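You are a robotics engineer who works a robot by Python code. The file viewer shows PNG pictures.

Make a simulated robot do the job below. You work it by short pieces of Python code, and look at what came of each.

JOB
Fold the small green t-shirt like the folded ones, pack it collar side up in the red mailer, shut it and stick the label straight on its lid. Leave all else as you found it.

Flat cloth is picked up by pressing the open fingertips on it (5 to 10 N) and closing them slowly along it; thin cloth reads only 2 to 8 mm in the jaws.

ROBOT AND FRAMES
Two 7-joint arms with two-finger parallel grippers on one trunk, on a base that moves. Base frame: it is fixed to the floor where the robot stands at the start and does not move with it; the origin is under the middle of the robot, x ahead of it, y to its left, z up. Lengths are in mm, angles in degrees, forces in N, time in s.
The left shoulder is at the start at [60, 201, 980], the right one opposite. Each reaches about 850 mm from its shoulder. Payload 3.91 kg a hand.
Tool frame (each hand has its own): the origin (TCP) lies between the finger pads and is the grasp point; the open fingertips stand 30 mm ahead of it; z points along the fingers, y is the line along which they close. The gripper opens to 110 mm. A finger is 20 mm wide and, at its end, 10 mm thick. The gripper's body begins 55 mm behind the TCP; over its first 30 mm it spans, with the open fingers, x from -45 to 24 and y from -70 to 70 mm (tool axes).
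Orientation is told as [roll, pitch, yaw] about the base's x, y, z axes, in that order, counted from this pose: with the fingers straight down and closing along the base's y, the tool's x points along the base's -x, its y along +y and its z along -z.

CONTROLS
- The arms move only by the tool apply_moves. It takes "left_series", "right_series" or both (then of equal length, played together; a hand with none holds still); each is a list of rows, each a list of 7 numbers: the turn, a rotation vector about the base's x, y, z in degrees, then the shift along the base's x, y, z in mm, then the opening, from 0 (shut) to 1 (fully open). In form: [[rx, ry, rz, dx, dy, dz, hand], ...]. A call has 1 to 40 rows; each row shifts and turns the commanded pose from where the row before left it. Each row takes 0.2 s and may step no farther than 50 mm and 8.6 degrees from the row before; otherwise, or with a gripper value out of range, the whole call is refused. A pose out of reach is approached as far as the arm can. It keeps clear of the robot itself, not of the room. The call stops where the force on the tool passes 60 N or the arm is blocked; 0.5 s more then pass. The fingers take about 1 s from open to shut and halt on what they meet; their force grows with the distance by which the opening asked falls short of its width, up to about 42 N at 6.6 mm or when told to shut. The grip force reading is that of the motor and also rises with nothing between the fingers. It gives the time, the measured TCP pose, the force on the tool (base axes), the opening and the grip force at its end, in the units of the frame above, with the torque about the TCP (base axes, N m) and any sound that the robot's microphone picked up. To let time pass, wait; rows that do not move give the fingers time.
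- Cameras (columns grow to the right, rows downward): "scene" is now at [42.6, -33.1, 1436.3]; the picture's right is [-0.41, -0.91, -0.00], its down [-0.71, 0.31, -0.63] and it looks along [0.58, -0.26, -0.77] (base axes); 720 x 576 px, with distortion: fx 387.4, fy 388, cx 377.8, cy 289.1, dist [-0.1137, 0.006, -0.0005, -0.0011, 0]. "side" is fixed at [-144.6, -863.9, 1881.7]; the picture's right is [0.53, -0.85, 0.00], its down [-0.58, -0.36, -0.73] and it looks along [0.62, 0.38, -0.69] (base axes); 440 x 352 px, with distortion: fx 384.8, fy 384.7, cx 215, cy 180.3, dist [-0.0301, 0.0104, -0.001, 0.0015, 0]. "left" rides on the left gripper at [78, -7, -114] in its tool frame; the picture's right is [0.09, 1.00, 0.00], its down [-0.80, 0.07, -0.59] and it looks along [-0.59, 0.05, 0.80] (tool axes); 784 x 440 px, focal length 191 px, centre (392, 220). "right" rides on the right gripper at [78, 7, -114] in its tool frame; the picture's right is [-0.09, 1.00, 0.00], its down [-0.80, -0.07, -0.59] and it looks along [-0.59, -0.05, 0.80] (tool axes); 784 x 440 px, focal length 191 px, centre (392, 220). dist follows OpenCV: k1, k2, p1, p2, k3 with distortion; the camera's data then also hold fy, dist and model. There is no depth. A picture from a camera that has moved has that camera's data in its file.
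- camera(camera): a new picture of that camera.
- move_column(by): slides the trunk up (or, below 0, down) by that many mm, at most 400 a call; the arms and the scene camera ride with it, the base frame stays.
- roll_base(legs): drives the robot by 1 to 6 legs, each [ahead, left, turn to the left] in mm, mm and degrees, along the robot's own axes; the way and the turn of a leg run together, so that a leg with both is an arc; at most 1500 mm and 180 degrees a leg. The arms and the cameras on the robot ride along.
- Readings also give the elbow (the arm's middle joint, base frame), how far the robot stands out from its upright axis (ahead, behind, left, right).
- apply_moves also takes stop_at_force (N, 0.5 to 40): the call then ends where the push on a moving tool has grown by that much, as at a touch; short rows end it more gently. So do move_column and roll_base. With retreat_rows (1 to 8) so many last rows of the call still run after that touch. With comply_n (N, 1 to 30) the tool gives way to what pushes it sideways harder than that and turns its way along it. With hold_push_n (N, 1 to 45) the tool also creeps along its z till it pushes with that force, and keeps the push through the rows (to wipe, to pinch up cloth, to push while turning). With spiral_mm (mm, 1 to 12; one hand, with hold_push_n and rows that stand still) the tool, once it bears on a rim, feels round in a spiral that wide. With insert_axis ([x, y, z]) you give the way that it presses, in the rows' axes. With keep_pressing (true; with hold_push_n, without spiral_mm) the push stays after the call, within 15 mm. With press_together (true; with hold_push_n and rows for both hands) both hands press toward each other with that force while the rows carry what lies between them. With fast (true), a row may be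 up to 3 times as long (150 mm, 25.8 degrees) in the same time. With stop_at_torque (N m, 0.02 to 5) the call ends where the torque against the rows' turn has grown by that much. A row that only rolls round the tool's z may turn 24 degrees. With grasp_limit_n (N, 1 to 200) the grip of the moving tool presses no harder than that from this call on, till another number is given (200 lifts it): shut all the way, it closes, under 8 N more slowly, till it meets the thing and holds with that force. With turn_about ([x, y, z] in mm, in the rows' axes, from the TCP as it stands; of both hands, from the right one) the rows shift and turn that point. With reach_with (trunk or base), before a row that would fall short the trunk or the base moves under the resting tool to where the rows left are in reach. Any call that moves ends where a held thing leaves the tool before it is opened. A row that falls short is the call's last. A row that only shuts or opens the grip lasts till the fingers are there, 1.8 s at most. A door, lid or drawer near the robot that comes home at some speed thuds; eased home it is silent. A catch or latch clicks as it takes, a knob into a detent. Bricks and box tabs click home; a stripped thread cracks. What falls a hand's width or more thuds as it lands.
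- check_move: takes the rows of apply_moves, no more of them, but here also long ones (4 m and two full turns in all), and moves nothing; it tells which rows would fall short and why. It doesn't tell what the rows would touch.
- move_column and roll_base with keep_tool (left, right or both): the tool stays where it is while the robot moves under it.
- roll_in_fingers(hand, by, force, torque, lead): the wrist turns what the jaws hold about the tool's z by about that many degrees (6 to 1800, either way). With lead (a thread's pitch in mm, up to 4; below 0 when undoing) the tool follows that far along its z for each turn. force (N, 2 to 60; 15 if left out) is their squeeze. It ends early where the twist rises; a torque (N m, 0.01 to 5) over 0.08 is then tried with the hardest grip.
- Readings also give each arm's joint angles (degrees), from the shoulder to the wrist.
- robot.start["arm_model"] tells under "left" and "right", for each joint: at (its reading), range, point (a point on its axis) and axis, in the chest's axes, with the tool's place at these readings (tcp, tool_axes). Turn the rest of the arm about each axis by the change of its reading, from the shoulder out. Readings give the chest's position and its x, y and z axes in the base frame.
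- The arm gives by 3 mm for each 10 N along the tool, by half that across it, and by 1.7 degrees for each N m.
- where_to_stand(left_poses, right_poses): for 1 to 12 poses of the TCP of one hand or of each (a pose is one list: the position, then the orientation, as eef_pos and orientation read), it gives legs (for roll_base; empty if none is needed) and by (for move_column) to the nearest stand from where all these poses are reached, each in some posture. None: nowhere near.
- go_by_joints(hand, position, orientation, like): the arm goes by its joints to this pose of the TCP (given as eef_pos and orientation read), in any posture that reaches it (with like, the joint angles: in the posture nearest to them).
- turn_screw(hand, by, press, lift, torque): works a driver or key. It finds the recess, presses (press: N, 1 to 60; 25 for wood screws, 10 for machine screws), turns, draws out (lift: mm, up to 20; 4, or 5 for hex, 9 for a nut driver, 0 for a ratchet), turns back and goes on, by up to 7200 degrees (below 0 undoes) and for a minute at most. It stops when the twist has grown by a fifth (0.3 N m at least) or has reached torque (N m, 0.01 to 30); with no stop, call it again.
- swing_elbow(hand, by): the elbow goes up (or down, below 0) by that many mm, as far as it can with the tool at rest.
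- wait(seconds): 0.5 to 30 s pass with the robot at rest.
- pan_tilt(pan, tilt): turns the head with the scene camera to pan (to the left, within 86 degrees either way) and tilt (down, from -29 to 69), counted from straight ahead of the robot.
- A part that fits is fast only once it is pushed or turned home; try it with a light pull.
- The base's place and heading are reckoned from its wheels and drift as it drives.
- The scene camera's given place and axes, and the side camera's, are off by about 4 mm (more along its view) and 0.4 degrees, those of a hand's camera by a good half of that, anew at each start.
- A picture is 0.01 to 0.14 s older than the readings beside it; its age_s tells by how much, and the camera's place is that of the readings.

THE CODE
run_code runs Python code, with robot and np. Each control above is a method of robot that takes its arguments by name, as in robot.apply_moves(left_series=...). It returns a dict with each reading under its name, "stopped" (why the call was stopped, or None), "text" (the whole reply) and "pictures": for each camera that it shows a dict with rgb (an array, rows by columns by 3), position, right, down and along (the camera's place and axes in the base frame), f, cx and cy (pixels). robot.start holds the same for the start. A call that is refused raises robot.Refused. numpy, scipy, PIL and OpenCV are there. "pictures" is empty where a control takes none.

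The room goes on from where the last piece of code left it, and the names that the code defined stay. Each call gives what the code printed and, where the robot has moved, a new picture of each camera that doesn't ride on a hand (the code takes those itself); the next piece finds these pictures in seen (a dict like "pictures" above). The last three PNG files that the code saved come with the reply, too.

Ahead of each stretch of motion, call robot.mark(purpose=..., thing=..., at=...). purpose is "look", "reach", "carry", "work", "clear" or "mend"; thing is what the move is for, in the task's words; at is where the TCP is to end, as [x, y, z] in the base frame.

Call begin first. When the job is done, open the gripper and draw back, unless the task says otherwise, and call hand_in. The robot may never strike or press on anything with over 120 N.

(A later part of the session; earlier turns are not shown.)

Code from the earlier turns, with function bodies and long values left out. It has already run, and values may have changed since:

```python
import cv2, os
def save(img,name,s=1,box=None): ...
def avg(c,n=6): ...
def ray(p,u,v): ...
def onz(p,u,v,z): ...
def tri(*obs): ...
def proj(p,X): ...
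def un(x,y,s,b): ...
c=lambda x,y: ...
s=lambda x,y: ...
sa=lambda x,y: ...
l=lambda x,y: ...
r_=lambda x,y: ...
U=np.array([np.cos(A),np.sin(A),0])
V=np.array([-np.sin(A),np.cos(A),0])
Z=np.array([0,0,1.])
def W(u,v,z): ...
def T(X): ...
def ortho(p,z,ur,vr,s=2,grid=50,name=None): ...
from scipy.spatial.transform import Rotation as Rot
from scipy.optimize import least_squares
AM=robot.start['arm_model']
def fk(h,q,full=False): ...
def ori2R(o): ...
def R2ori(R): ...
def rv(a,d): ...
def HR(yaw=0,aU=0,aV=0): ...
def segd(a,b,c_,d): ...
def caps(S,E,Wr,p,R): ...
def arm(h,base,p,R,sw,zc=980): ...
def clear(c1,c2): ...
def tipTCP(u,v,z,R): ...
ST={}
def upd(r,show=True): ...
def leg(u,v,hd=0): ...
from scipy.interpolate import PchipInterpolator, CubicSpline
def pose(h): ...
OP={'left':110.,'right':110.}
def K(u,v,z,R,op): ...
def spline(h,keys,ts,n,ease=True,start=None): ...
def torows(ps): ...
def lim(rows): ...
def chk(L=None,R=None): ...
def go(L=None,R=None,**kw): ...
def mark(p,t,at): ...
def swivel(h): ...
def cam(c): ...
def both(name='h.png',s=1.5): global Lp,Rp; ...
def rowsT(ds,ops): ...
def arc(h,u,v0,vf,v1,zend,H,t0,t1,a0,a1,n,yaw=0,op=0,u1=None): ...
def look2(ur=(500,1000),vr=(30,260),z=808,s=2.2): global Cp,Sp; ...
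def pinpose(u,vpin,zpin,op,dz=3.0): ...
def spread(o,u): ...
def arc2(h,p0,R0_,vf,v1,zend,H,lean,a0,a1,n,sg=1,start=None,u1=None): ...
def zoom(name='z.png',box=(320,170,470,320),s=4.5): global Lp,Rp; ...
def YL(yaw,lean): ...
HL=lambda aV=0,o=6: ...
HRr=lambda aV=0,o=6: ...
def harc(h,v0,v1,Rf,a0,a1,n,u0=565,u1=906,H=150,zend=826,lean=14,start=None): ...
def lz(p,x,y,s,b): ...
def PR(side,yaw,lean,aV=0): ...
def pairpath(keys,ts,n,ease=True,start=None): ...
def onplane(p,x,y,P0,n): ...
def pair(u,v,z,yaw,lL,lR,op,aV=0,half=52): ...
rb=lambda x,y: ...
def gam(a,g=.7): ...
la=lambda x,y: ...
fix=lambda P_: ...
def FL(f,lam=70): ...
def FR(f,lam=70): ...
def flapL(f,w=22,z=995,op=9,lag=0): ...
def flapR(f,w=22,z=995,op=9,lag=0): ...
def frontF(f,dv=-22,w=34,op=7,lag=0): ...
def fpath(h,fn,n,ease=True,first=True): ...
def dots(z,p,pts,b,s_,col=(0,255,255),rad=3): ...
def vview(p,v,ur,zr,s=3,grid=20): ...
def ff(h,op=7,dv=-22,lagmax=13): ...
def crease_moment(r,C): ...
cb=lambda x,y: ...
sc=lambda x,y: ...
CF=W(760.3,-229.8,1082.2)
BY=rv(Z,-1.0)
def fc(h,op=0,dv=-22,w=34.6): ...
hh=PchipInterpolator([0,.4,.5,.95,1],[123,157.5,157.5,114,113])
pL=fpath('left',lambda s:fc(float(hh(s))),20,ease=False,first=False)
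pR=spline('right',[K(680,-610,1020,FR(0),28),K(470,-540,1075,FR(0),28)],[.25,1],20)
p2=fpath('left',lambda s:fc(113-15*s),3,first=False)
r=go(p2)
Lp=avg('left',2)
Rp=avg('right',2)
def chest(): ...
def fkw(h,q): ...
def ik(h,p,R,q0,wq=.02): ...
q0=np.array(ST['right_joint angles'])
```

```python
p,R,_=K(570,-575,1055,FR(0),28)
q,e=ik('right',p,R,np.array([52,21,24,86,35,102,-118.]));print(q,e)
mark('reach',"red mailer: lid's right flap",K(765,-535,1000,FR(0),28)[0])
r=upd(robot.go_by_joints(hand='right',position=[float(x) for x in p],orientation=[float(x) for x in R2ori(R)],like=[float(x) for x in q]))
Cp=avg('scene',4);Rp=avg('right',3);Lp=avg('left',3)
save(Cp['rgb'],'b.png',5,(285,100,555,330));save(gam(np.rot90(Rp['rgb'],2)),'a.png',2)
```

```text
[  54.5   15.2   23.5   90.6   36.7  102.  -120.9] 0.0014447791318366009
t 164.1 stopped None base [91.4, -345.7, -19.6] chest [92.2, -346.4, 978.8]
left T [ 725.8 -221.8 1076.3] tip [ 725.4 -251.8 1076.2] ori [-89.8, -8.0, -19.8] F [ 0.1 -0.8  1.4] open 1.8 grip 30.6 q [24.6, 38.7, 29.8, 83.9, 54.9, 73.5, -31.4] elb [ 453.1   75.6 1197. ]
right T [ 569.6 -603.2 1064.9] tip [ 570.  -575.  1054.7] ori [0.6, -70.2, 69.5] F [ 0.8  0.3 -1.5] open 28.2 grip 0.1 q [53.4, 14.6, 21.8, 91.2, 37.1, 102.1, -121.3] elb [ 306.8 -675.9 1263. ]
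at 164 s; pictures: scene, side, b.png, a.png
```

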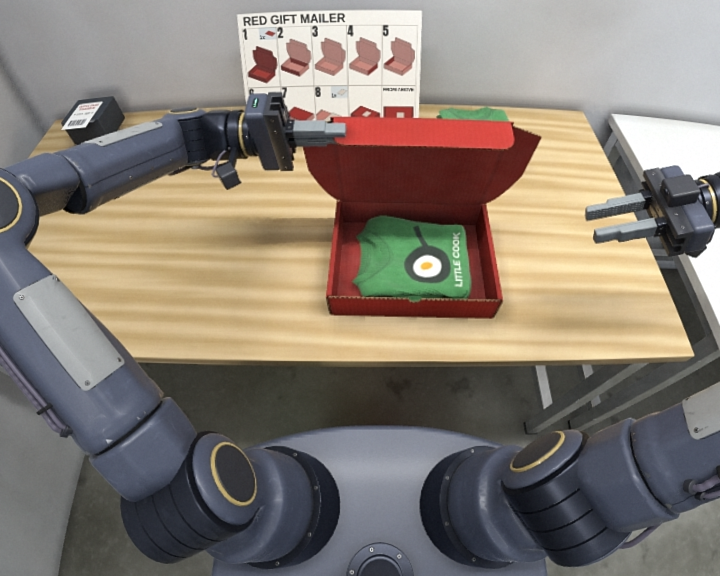

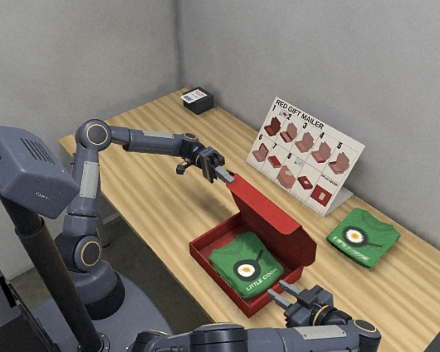

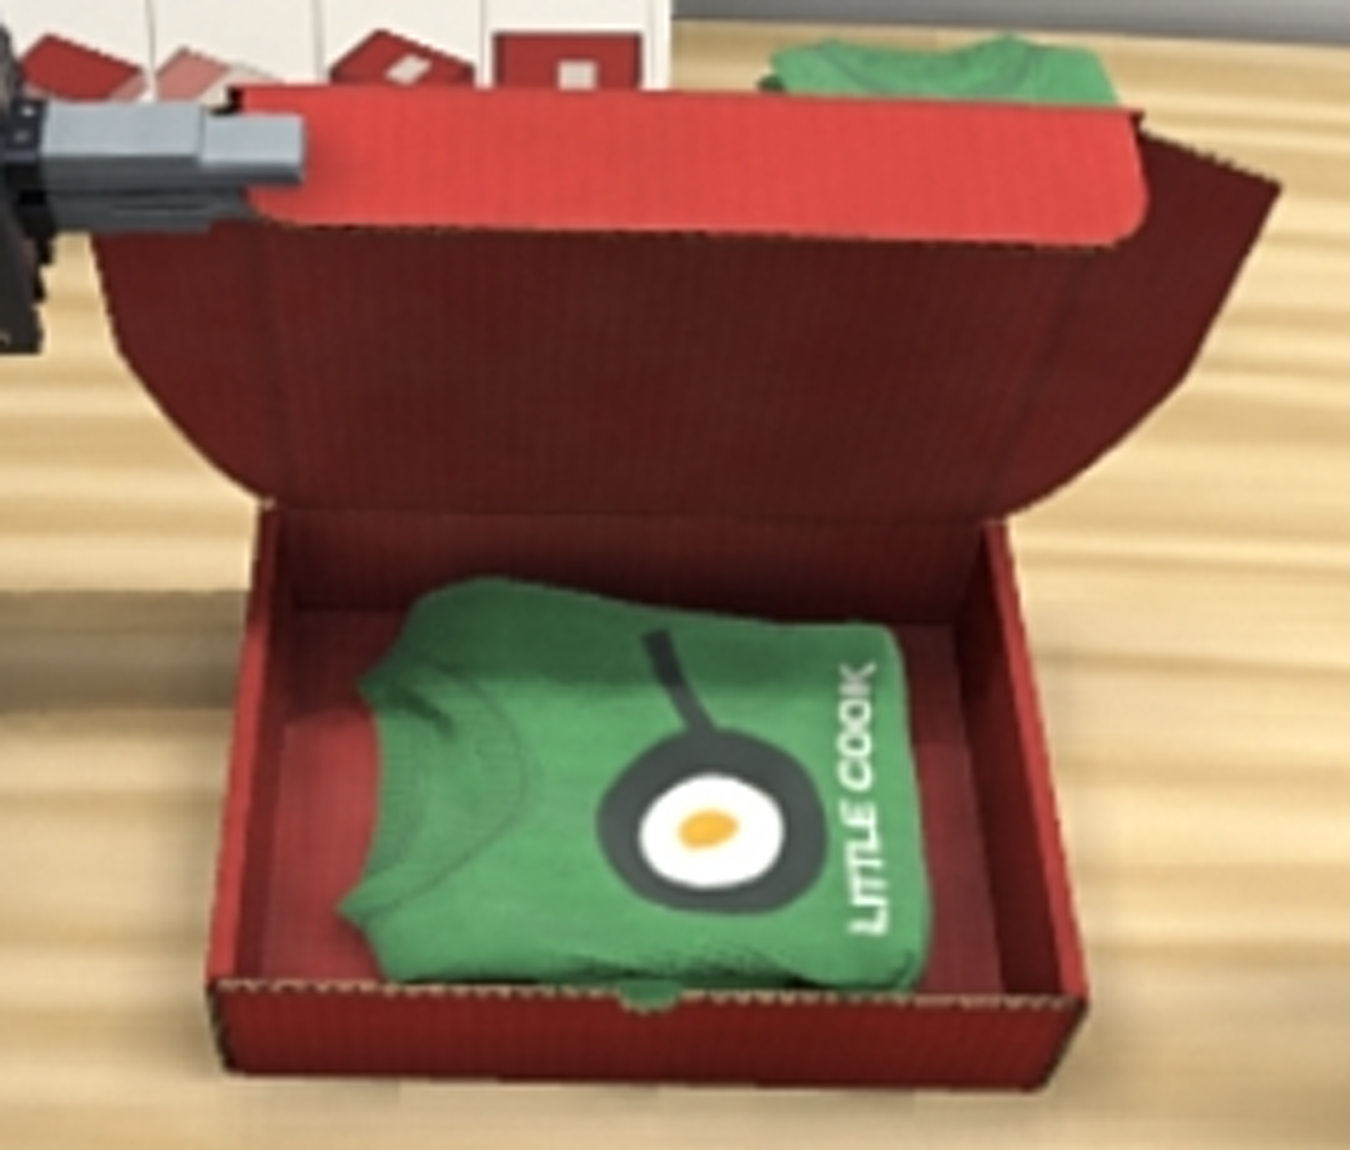

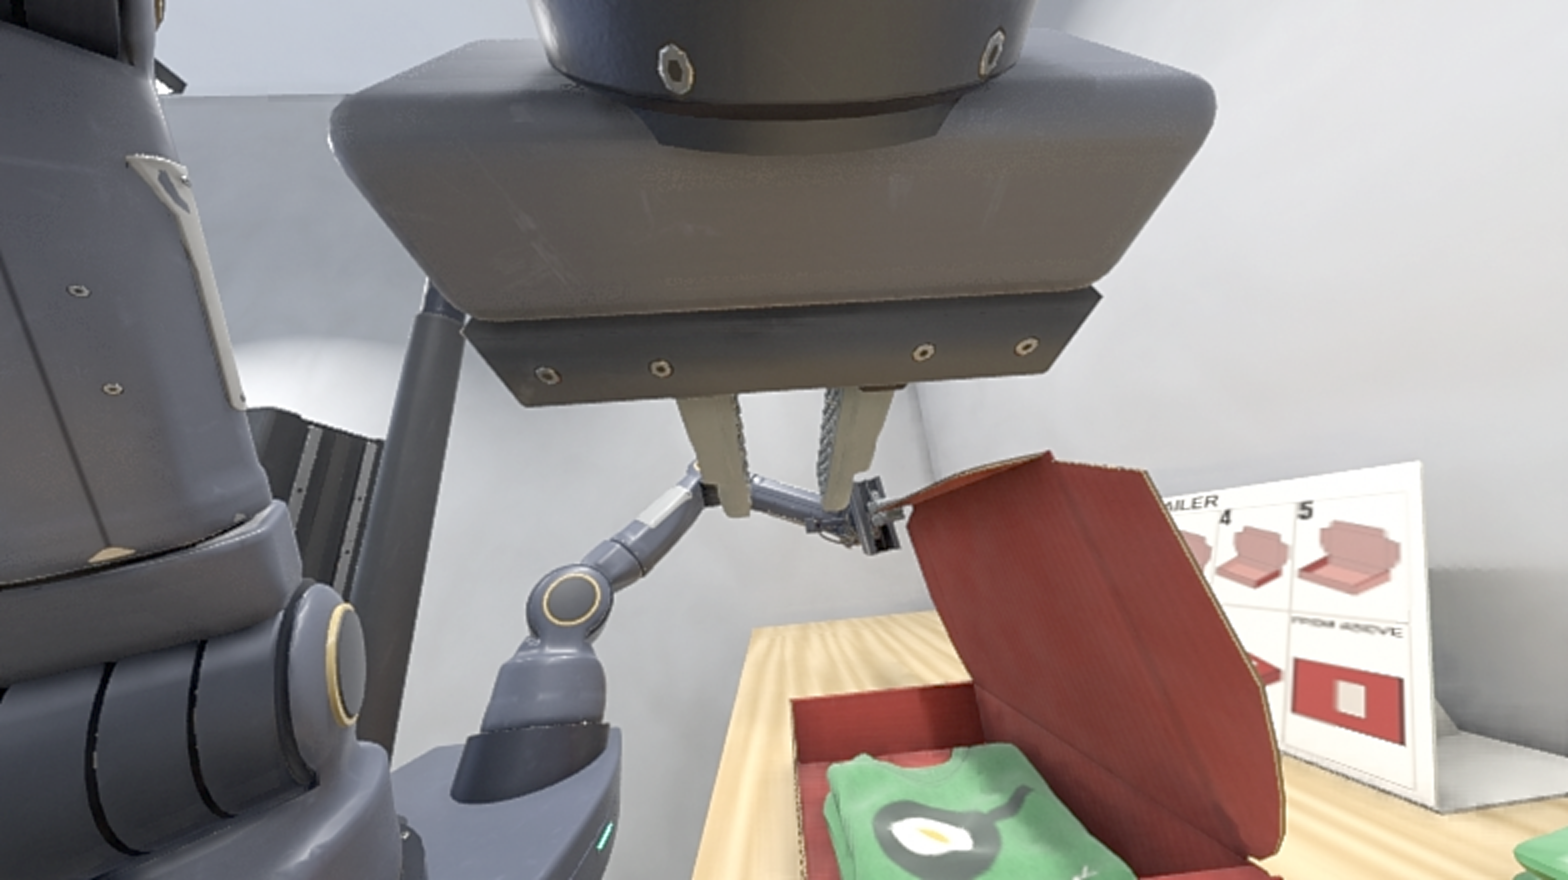

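```python
ra=lambda x,y:lz(Rp,x,y,2,(0,0))
for n,o in dict(lidTR=[cb(1141,113),ra(1049,453)],earR=[cb(1282,187),ra(1145,472)],earMid=[cb(1183,382),ra(1262,685)],hingeR=[cb(988,521),ra(1252,860)],FLt=[cb(207,982),ra(791,700)],BLt=[cb(277,508),ra(974,684)]).items():
    X,e=tri(*o);print(n,T(X),e)
print([T(onz(*cb(x,y),865)) for x,y in [(207,982),(1088,1000),(1005,521),(261,508)]])
```

```text
lidTR [ 749.1 -506.5 1078.3] [2.5, 2.5]
earR [ 750.4 -560.4 1053.5] [1.4, 1.4]
earMid [ 766.6 -560.7  959.2] [0.1, 0.1]
hingeR [ 784.8 -511.9  869.3] [0.2, 0.2]
FLt [ 580.8 -212.9  860.6] [1.3, 1.3]
BLt [ 800.  -227.5  861.2] [0.6, 0.6]
[array([ 576.6, -213.8,  865. ]), array([ 566.2, -512.7,  865. ]), array([ 788.9, -520.4,  865. ]), array([ 797.2, -221.6,  865. ])]
at 164 s; pictures: none, as the robot has not moved
```

```python
RL=rv(Z,-1.9)@rv(V,-9.7);HRp=W(787.3,-508.3,869)
def sideR(f,w=26,r=116,op=0,lam=74):
    Rf=RL@rv(Z,-f);return K(*T(HRp+RL@Z*r-Rf@V*w),Rf@HR(90,lam),op)
pR=spline('right',[K(690,-598,1010,FR(0,72),28),sideR(0,82,op=28),sideR(0,26,op=28)],[.42,.74,1],15)
r=chk(None,pR+[sideR(f) for f in range(0,146,12)])
if 'every row' in r['text']:
    mark('reach',"red mailer: lid's right flap",sideR(0)[0])
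    r=go(None,pR);print(r['right_ft_torque']);Rp=avg('right',2)
    b2=(350,140,440,290);z2=cv2.resize(gam(Rp['rgb'])[b2[1]:b2[3],b2[0]:b2[2]],None,fx=7,fy=7,interpolation=cv2.INTER_CUBIC)
    dots(z2,Rp,[HRp+RL@Z*rr-RL@V*w for rr in (100,116,132,150,170) for w in (0,53)],b2,7)
    p,R=pose('right');dots(z2,Rp,[p+R@np.array([x,y,30]) for x in(-10,10) for y in (-14.1,14.1)],b2,7,(255,255,0))
    save(z2,'z.png')
```

```text
R (np.float64(26.4), np.float64(12.0))
every row is in reach
t 167.4 stopped None base [91.4, -345.7, -19.6] chest [92.7, -346.5, 978.8]
left T [ 726.2 -221.8 1076.3] tip [ 725.8 -251.8 1076.2] ori [-89.9, -8.0, -19.8] F [-0.2 -1.2  2.5] open 1.8 grip 31.0 q [24.7, 38.7, 29.8, 83.9, 55.0, 73.5, -31.5] elb [ 453.1   75.6 1197. ]
right T [ 765.  -562.1  991.2] tip [ 767.4 -533.3  982.9] ori [-32.3, -71.0, 100.0] F [ 0.5 -0.2 -1.8] open 28.2 grip 0.1 q [36.3, 46.7, 25.3, 61.6, 34.5, 88.0, -119.0] elb [ 453.  -716.6 1147. ]
  >> ["right joints allow a turn about the tool's z of: [300.0, -100.0]"]
[0.24, -0.08, 0.06]
at 167 s; pictures: scene, side, z.png
```

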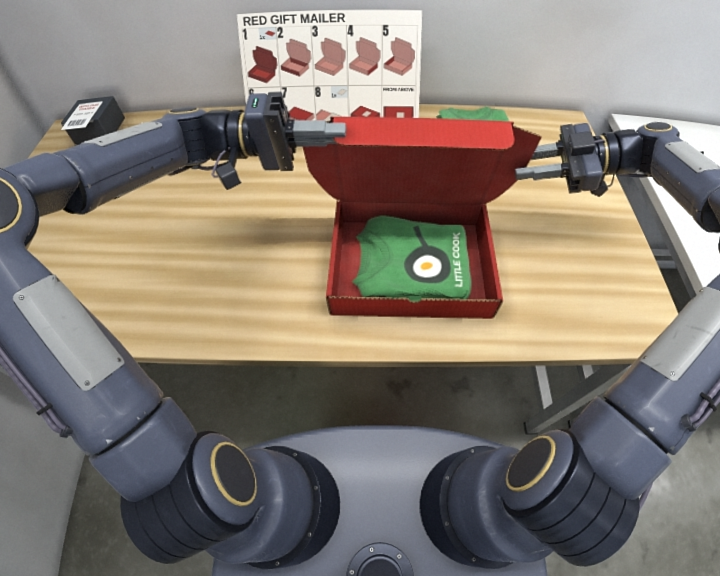

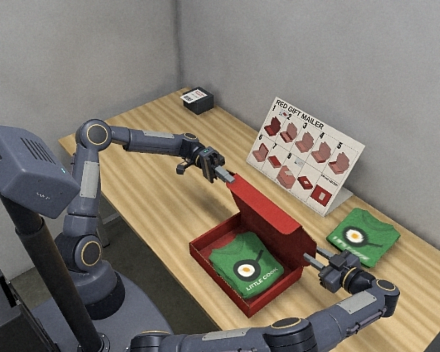

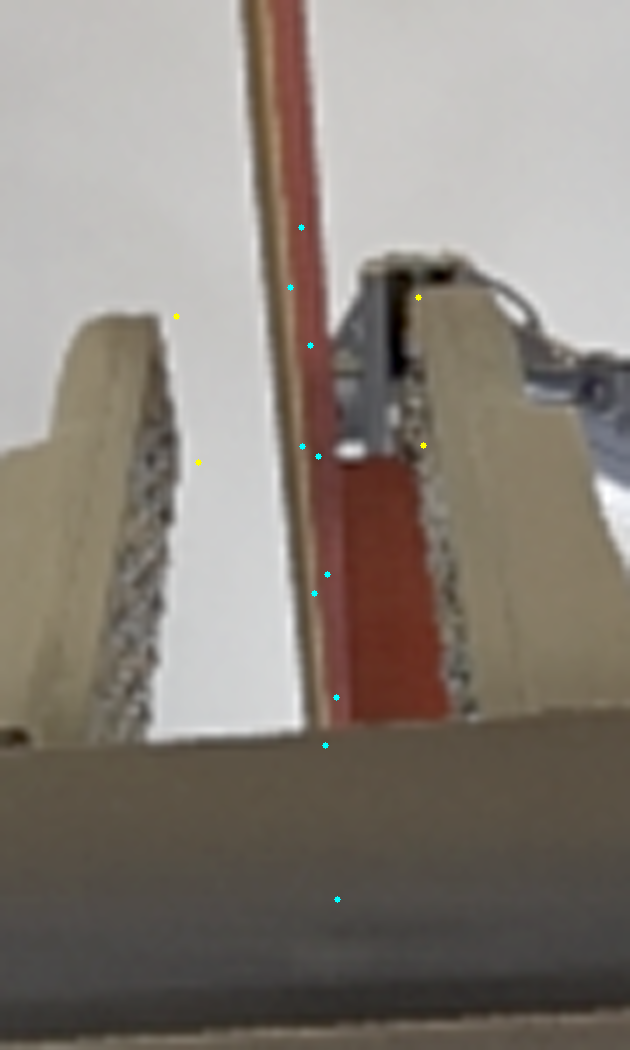

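```python
mark('work',"red mailer: fold the lid's right flap in",sideR(140)[0])
r=upd(robot.apply_moves(right_series=[[0,0,0,0,0,0,0]],grasp_limit_n=16));OP['right']=0
p=fpath('right',lambda s:sideR(75*s),11,first=False)
r=go(None,p)
FLn=np.linalg.norm(r['left_ft_force']);FRn=np.linalg.norm(r['right_ft_force'])
if r['stopped'] is None and max(FLn,FRn)<14:
    p=fpath('right',lambda s:sideR(75+66*s),10,first=False);p+=[p[-1]]*3
    r=go(None,p)
print(r['right_ft_torque'])
Lp=avg('left',2);Cp=avg('scene',2);save(gam(np.rot90(Lp['rgb'],-1))[330:700],'h.png',2.5)
```

```text
t 169.8 stopped None base [91.4, -345.7, -19.6] chest [92.6, -346.4, 978.9]
left T [ 726.1 -221.8 1076.2] tip [ 725.7 -251.8 1076.1] ori [-89.9, -8.1, -19.8] F [-0.  -1.8  2.6] open 1.8 grip 31.0 q [24.6, 38.7, 29.8, 83.9, 54.9, 73.5, -31.5] elb [ 453.1   75.6 1197. ]
right T [ 764.7 -562.1  991.9] tip [ 766.9 -533.3  983.7] ori [-32.1, -71.2, 100.0] F [-0.   0.9  0.9] open 2.4 grip 17.8 q [36.3, 46.7, 25.3, 61.5, 34.6, 88.2, -118.9] elb [ 453.  -716.6 1147. ]
  >> ["right joints allow a turn about the tool's z of: [300.0, -100.0]"]
t 173.2 stopped None base [91.3, -345.7, -19.6] chest [92.6, -345.8, 978.4]
left T [ 726.7 -221.5 1076. ] tip [ 726.5 -251.5 1076.1] ori [-90.1, -8.0, -19.3] F [ 1.6 -3.6  1.4] open 1.8 grip 31.0 q [24.7, 38.6, 29.8, 84.1, 55.3, 73.1, -31.7] elb [ 453.1   75.5 1196. ]
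right T [ 713.4 -517.5  983.5] tip [ 742.4 -510.8  980.1] ori [-23.2, -82.9, 17.5] F [-3.4  2.9 -3.2] open 2.6 grip 18.9 q [-27.1, 24.4, -43.9, 131.8, 149.0, 60.1, -172.5] elb [ 380.4 -545.9 1290. ]
  >> ["right joints allow a turn about the tool's z of: [360.0, -70.0]"]
t 173.9 stopped None base [91.4, -345.7, -19.6] chest [92.7, -345.5, 978.6]
left T [ 726.5 -221.6 1076.1] tip [ 726.3 -251.6 1076.2] ori [-90.1, -7.9, -19.4] F [ 2.1 -4.7  2. ] open 1.8 grip 31.3 q [24.7, 38.7, 29.9, 84.1, 55.4, 73.1, -31.7] elb [ 453.1   75.5 1196. ]
right T [ 711.7 -510.8  983.9] tip [ 741.3 -507.5  980.6] ori [-13.6, -83.5, 1.0] F [-3.8  4.8 -3.1] open 2.8 grip 19.6 q [-38.5, 28.6, -50.5, 134.1, 163.3, 61.1, -173.0] elb [ 382.9 -507.  1292. ]
  >> ['right hand out of reach, approached as far as the arm can: row 3 (row 3: joint 5, 7 at its end (1 is at the shoulder); short by 8.0 mm and 8.0 degrees)', "right joints allow a turn about the tool's z of: [340.0, -70.0]"]
[-0.17, -0.61, 0.51]
at 174 s; pictures: scene, side, h.png
```

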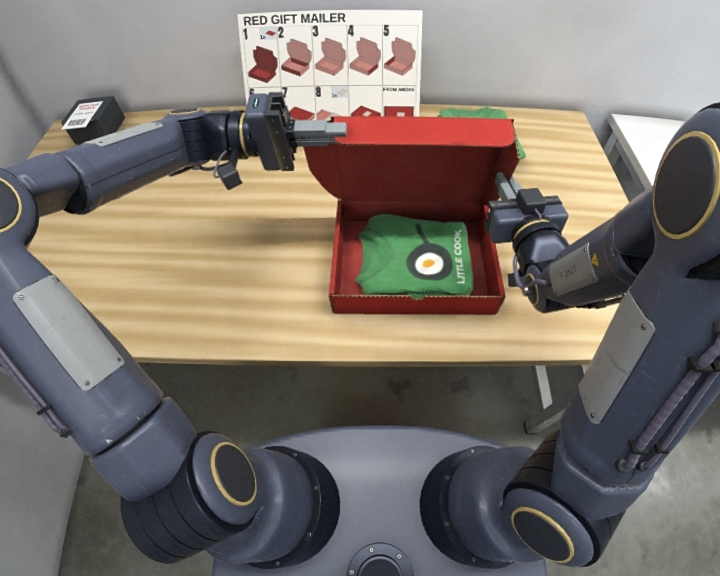

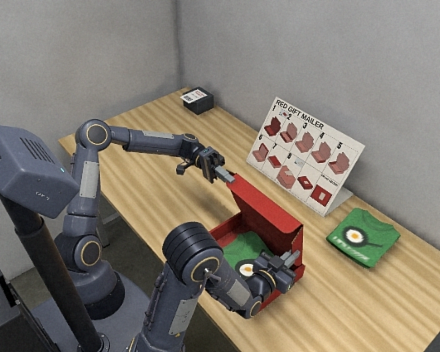

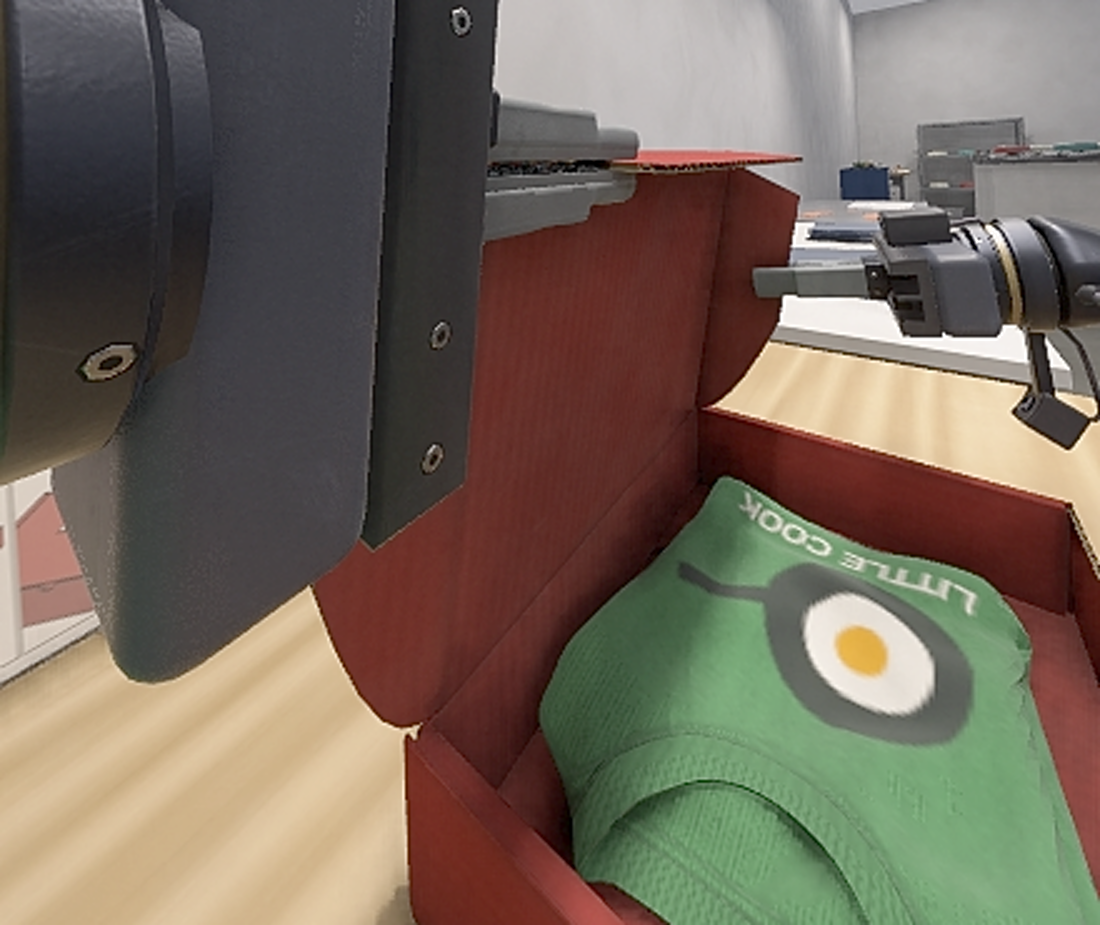

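```python
p,R=pose('right');tipnow=p+30*R[:,2]
# crease from the present grip (26 mm ahead of the fingertips in the flap's plane)
Rf=RL@rv(Z,-83);Cc=tipnow+Rf@V*26;print('crease now',T(Cc),'model',T(HRp+RL@Z*116))
Cc=(Cc+HRp+RL@Z*116)/2
def pushR(f,phi,w,op):
    Rf=RL@rv(Z,-f);Rh=RL@rv(Z,-phi)
    return K(*T(Cc-Rf@V*w+Rf@U*1.5-Rh@U*op/2),Rh@HR(90,74),op)
kk=PchipInterpolator([0,.12,.3,.5,1],[[83,82,26,3],[83,79,28,18],[86,72,38,30],[102,66,43,30],[143,60,43,30]])
pR=fpath('right',lambda s:pushR(*kk(s)),16,ease=False)
pR=[pR[0]]+[(a,b,max(o,14.)) for a,b,o in pR[1:]];pR+=[pR[-1]]*3
r=chk(None,pR)
if 'every row' in r['text']:
    r=go(None,pR);print(r['right_ft_torque'],r['left_ft_torque'])
    Lp=avg('left',2);Rp=avg('right',2);save(gam(np.rot90(Lp['rgb'],-1))[330:700],'h.png',2.5);save(gam(np.rot90(Rp['rgb'],2)),'a.png',1.6)
```

```text
crease now [ 766.8 -505.2  984.9] model [ 767.8 -507.7  983.3]
R (np.float64(5.2), np.float64(2.6))
every row is in reach
t 177.8 stopped None base [91.4, -345.7, -19.6] chest [92.5, -345.7, 978.5]
left T [ 727.  -219.2 1076.3] tip [ 726.7 -249.2 1076.2] ori [-89.9, -8.1, -19.5] F [0.4 2.5 3.4] open 1.8 grip 30.8 q [24.8, 38.6, 29.7, 83.8, 55.1, 73.5, -31.5] elb [ 452.7   76.6 1196. ]
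right T [ 708.4 -476.8  980.6] tip [ 735.1 -463.7  976.4] ori [-30.5, -80.7, 38.0] F [-1.8 -3.8 -3.3] open 28.9 grip 1.9 q [-39.6, 33.5, -60.9, 129.6, 134.1, 68.9, -158.7] elb [ 400.7 -485.  1284. ]
  >> ["right joints allow a turn about the tool's z of: [360.0, -70.0]"]
[0.07, -0.44, -0.15] [-0.06, -0.07, 0.2]
at 178 s; pictures: scene, side, h.png, a.png
```

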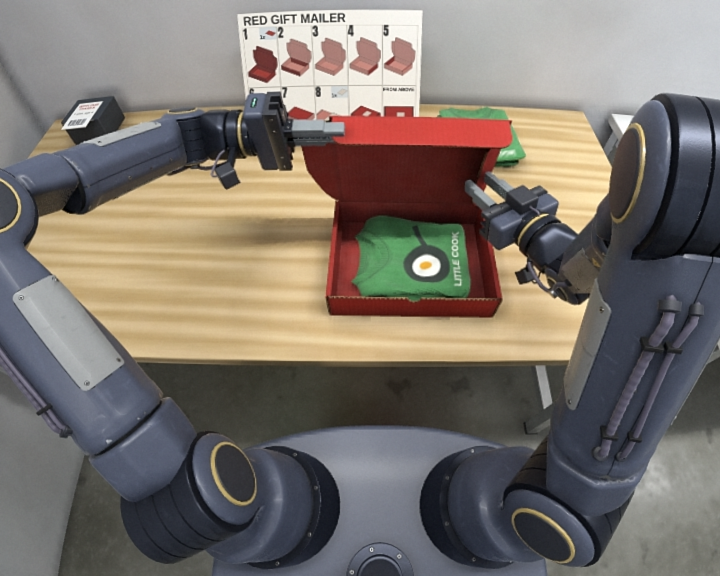

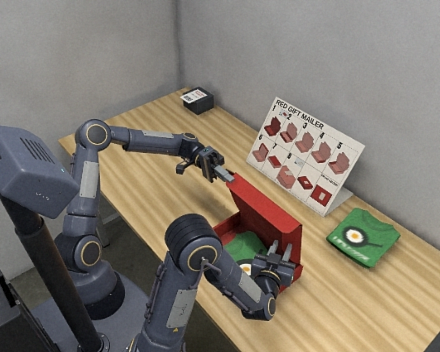

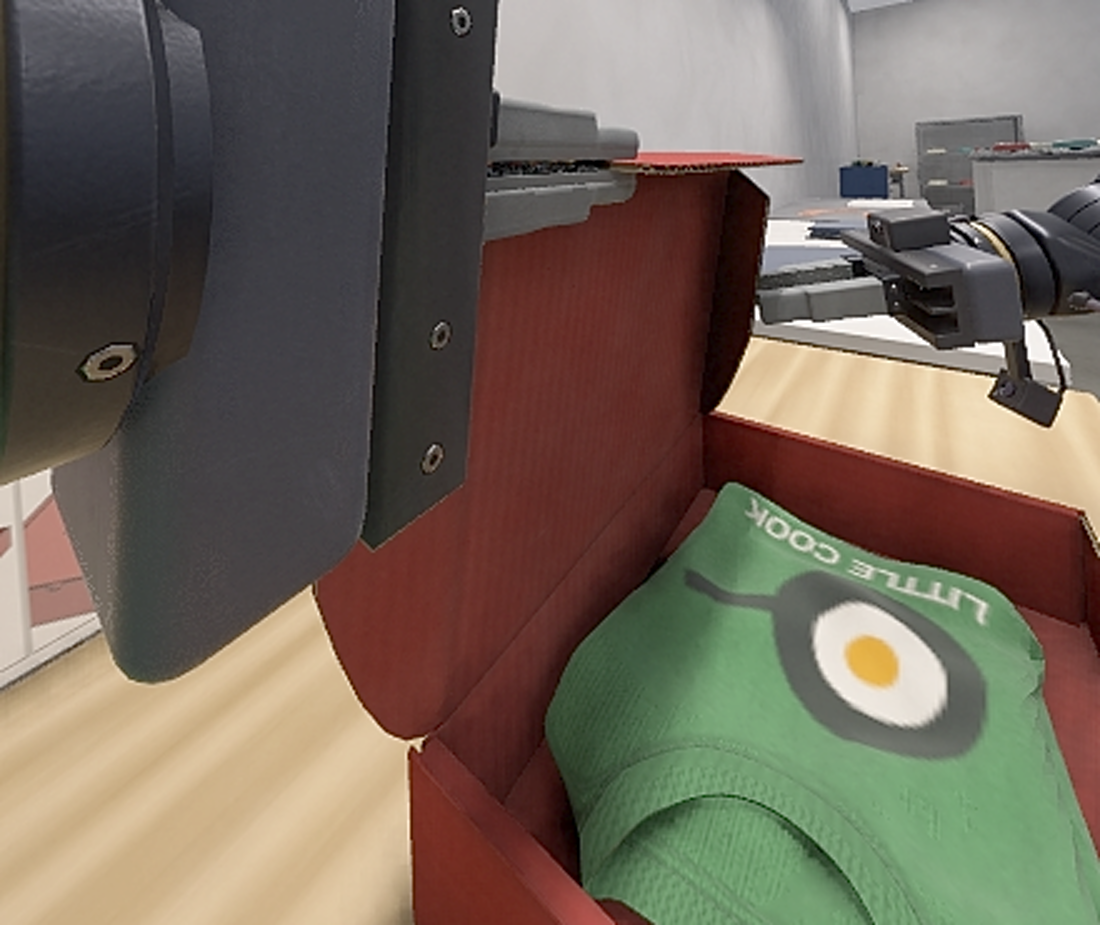

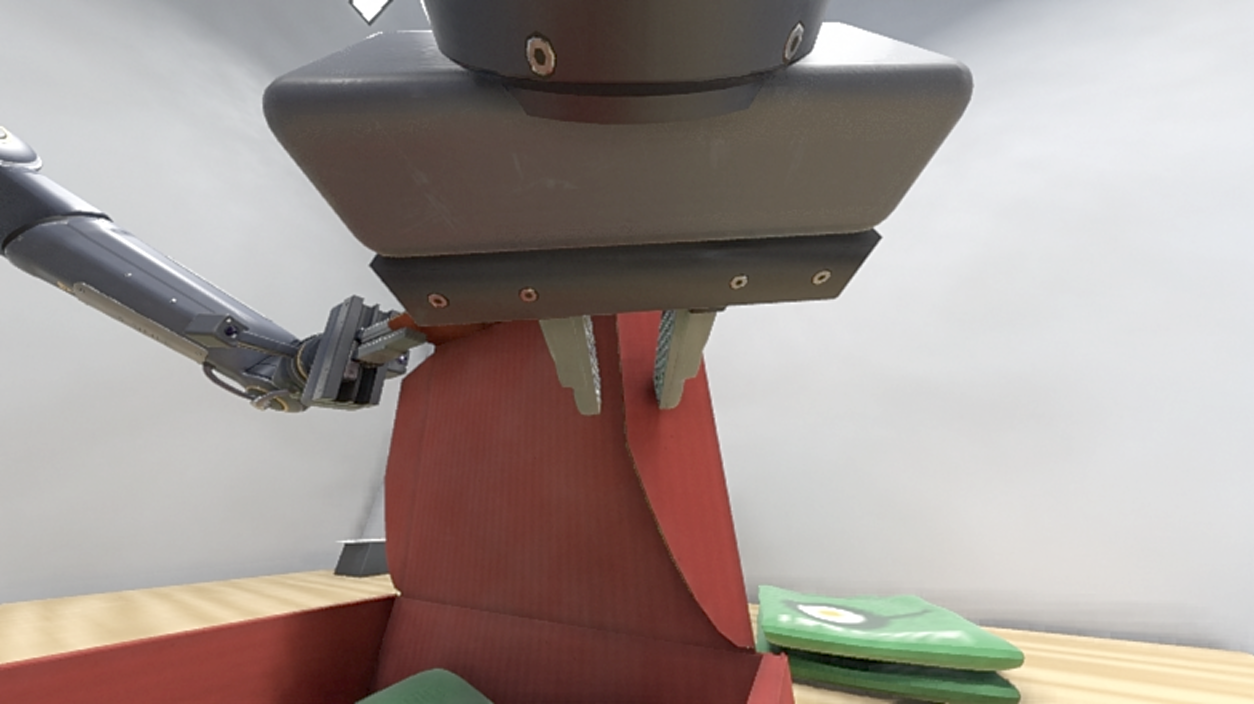

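```python
S=cam('scene');Sd=cam('side');both()
save(S['rgb'],'s.png',2);save(Sd['rgb'],'d.png',3)
print(T(Cc),T(HRp),T(CF));print(RL,BY)
print(ST.keys());print(AM['right']['range'],AM['left']['range'])
```

```text
[ 767.3 -506.4  984.1] [ 787.3 -508.3  869. ] [ 760.3 -229.8 1082.2]
[[ 1.   0.  -0.2]
 [-0.   1.   0.1]
 [ 0.2 -0.1  1. ]] [[ 1.  0.  0.]
 [-0.  1.  0.]
 [ 0.  0.  1.]]
dict_keys(['stopped', 'time_s', 'left_eef_pos', 'left_orientation', 'left_ft_force', 'left_ft_torque', 'left_opening', 'left_finger_force', 'left_joint angles', 'left_elbow', 'right_eef_pos', 'right_orientation', 'right_ft_force', 'right_ft_torque', 'right_opening', 'right_finger_force', 'right_joint angles', 'right_elbow', 'trunk travel left (down, up)', 'robot x, y, heading', 'stands out', 'chest position', 'chest axes', 'head pan, tilt', 'arm_model', "left joints allow a turn about the tool's z of", "right joints allow a turn about the tool's z of", 'left_mean force', 'right_mean force', 'stopped in row 5 (left hand)', 'right hand out of reach, approached as far as the arm can'])
[[-129.0, 129.0], [-84.0, 118.0], [-147.0, 147.0], [2.0, 152.0], [-164.0, 164.0], [-115.0, 115.0], [-172.0, 172.0]] [[-129.0, 129.0], [-84.0, 118.0], [-147.0, 147.0], [2.0, 152.0], [-164.0, 164.0], [-115.0, 115.0], [-172.0, 172.0]]
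at 178 s; pictures: h.png, s.png, d.png
```

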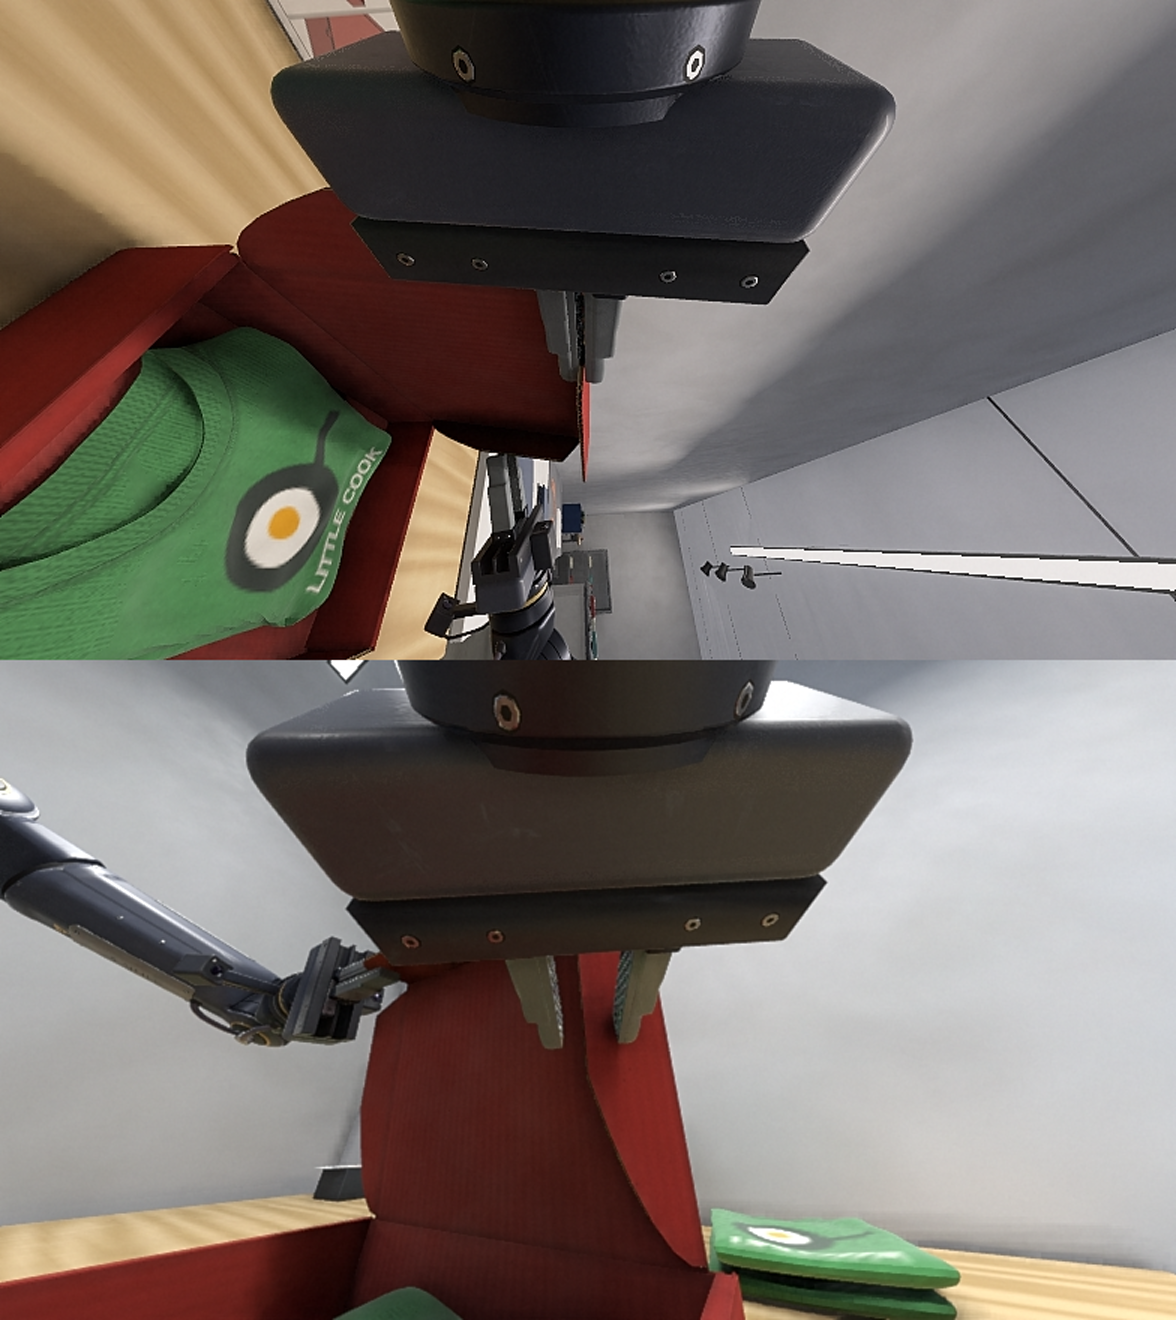

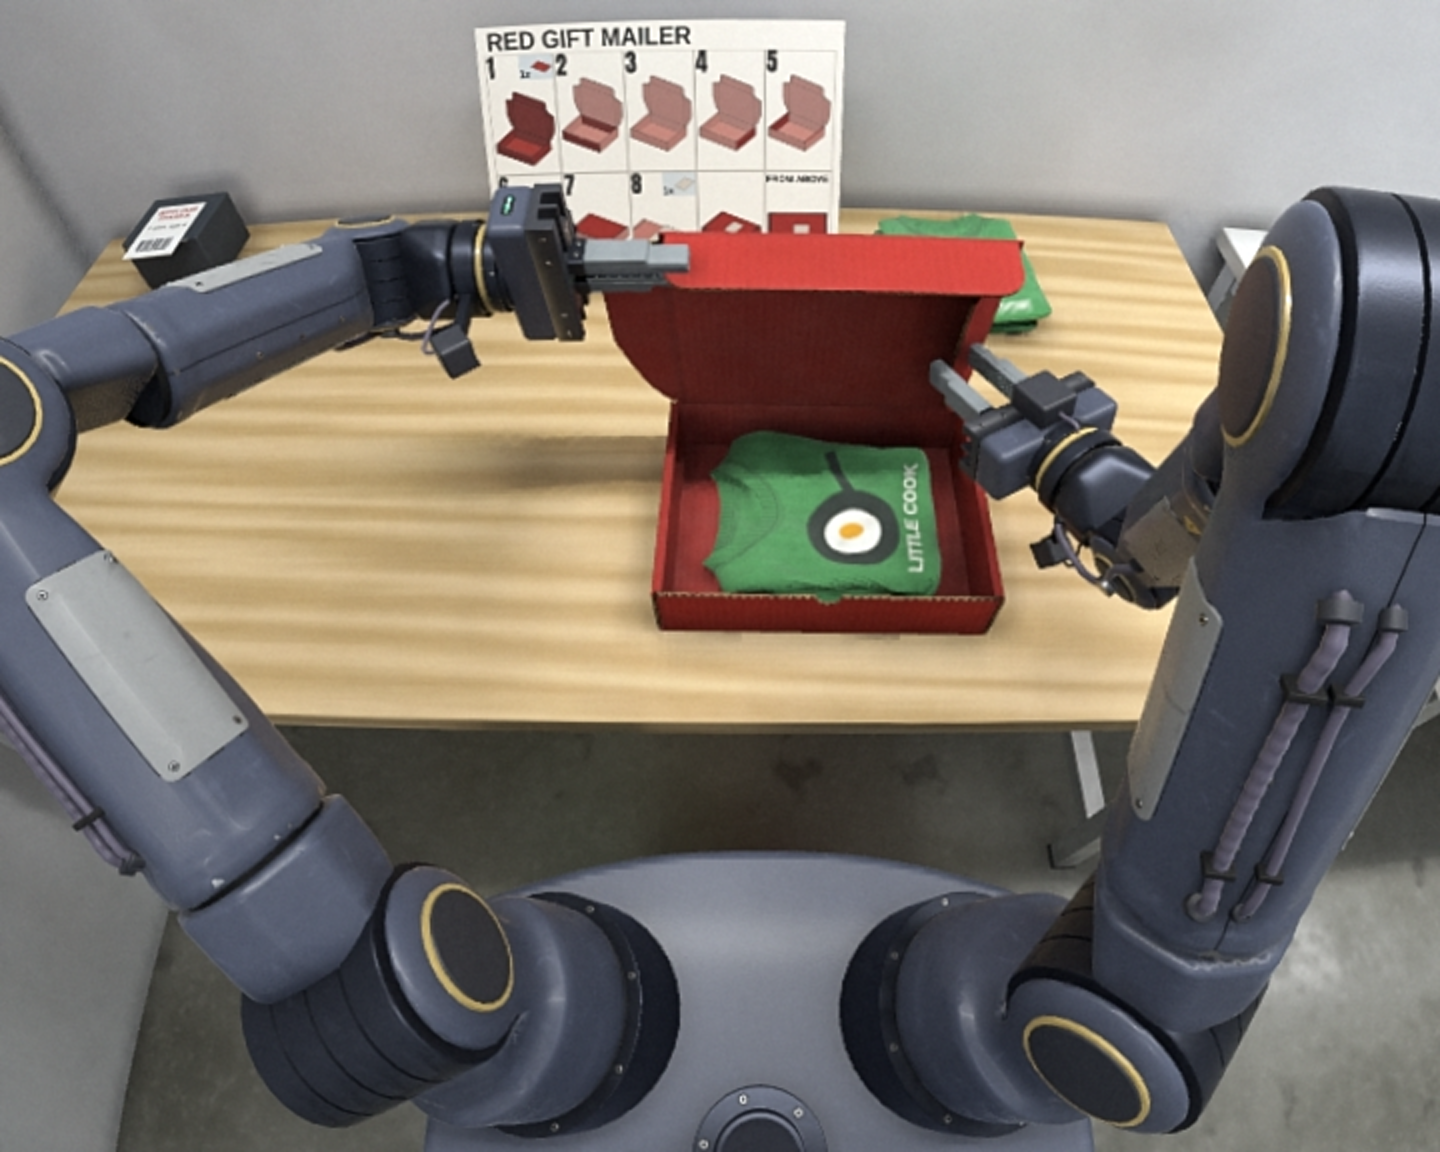

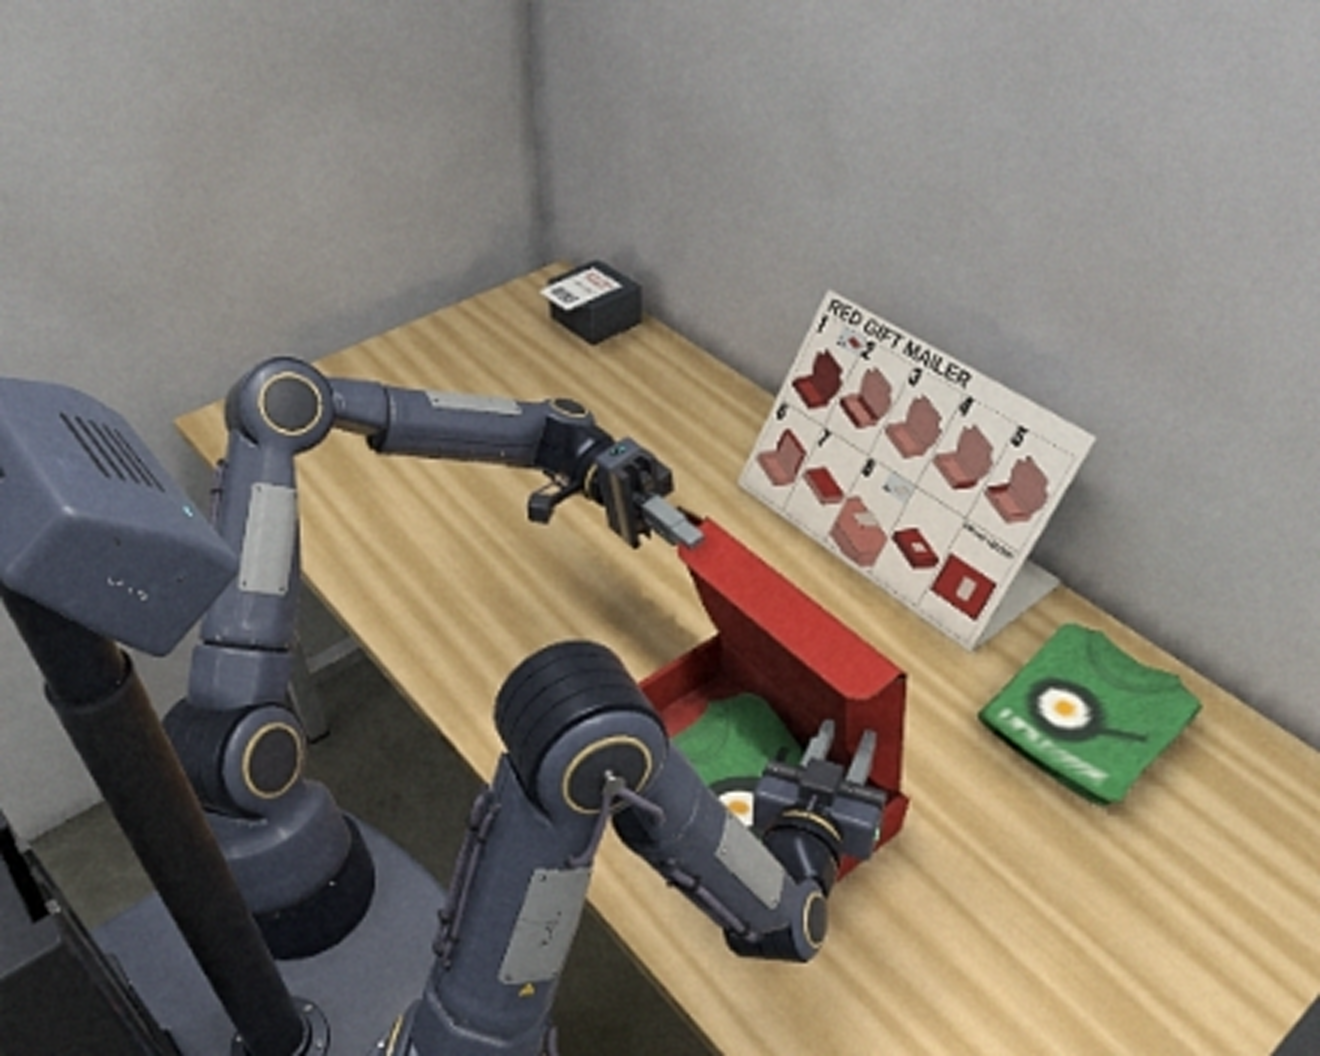

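```python
def flapR(f,RLx=None,H=None):
    RLx=RL if RLx is None else RLx;H=HRp if H is None else H
    Rf=RLx@rv(Z,-f)
    return np.array([H+RLx@Z*r-Rf@V*w for r,w in[(0,0),(40,33),(95,53),(140,53),(190,53),(214,45),(214,0),(0,0)]])
def draw(p,polys,s=3,box=None,rot=False):
    im=cv2.resize(p['rgb'],None,fx=s,fy=s,interpolation=cv2.INTER_CUBIC)
    cols=[(255,255,0),(0,255,255),(255,0,255),(255,255,255),(0,255,0),(0,0,255)]
    for i,P in enumerate(polys):
        Q=np.vstack([np.linspace(a,b,8) for a,b in zip(P[:-1],P[1:])])
        px=(proj(p,Q)+.5)*s-.5
        cv2.polylines(im,[np.round(px).astype(np.int32)],False,cols[i%6],1)
    if box: im=im[box[1]*s:box[3]*s,box[0]*s:box[2]*s]
    return np.ascontiguousarray(np.rot90(im,2)) if rot else im
Ps=[flapR(f) for f in(90,120,140)]
save(draw(Rp,Ps,3,(250,0,560,280),True),'a.png')
save(draw(S,Ps,6,(420,100,560,250)),'b.png')
save(draw(Lp,Ps,6,(370,90,520,200),True),'c.png')
```

```text
at 178 s; pictures: a.png, b.png, c.png
```

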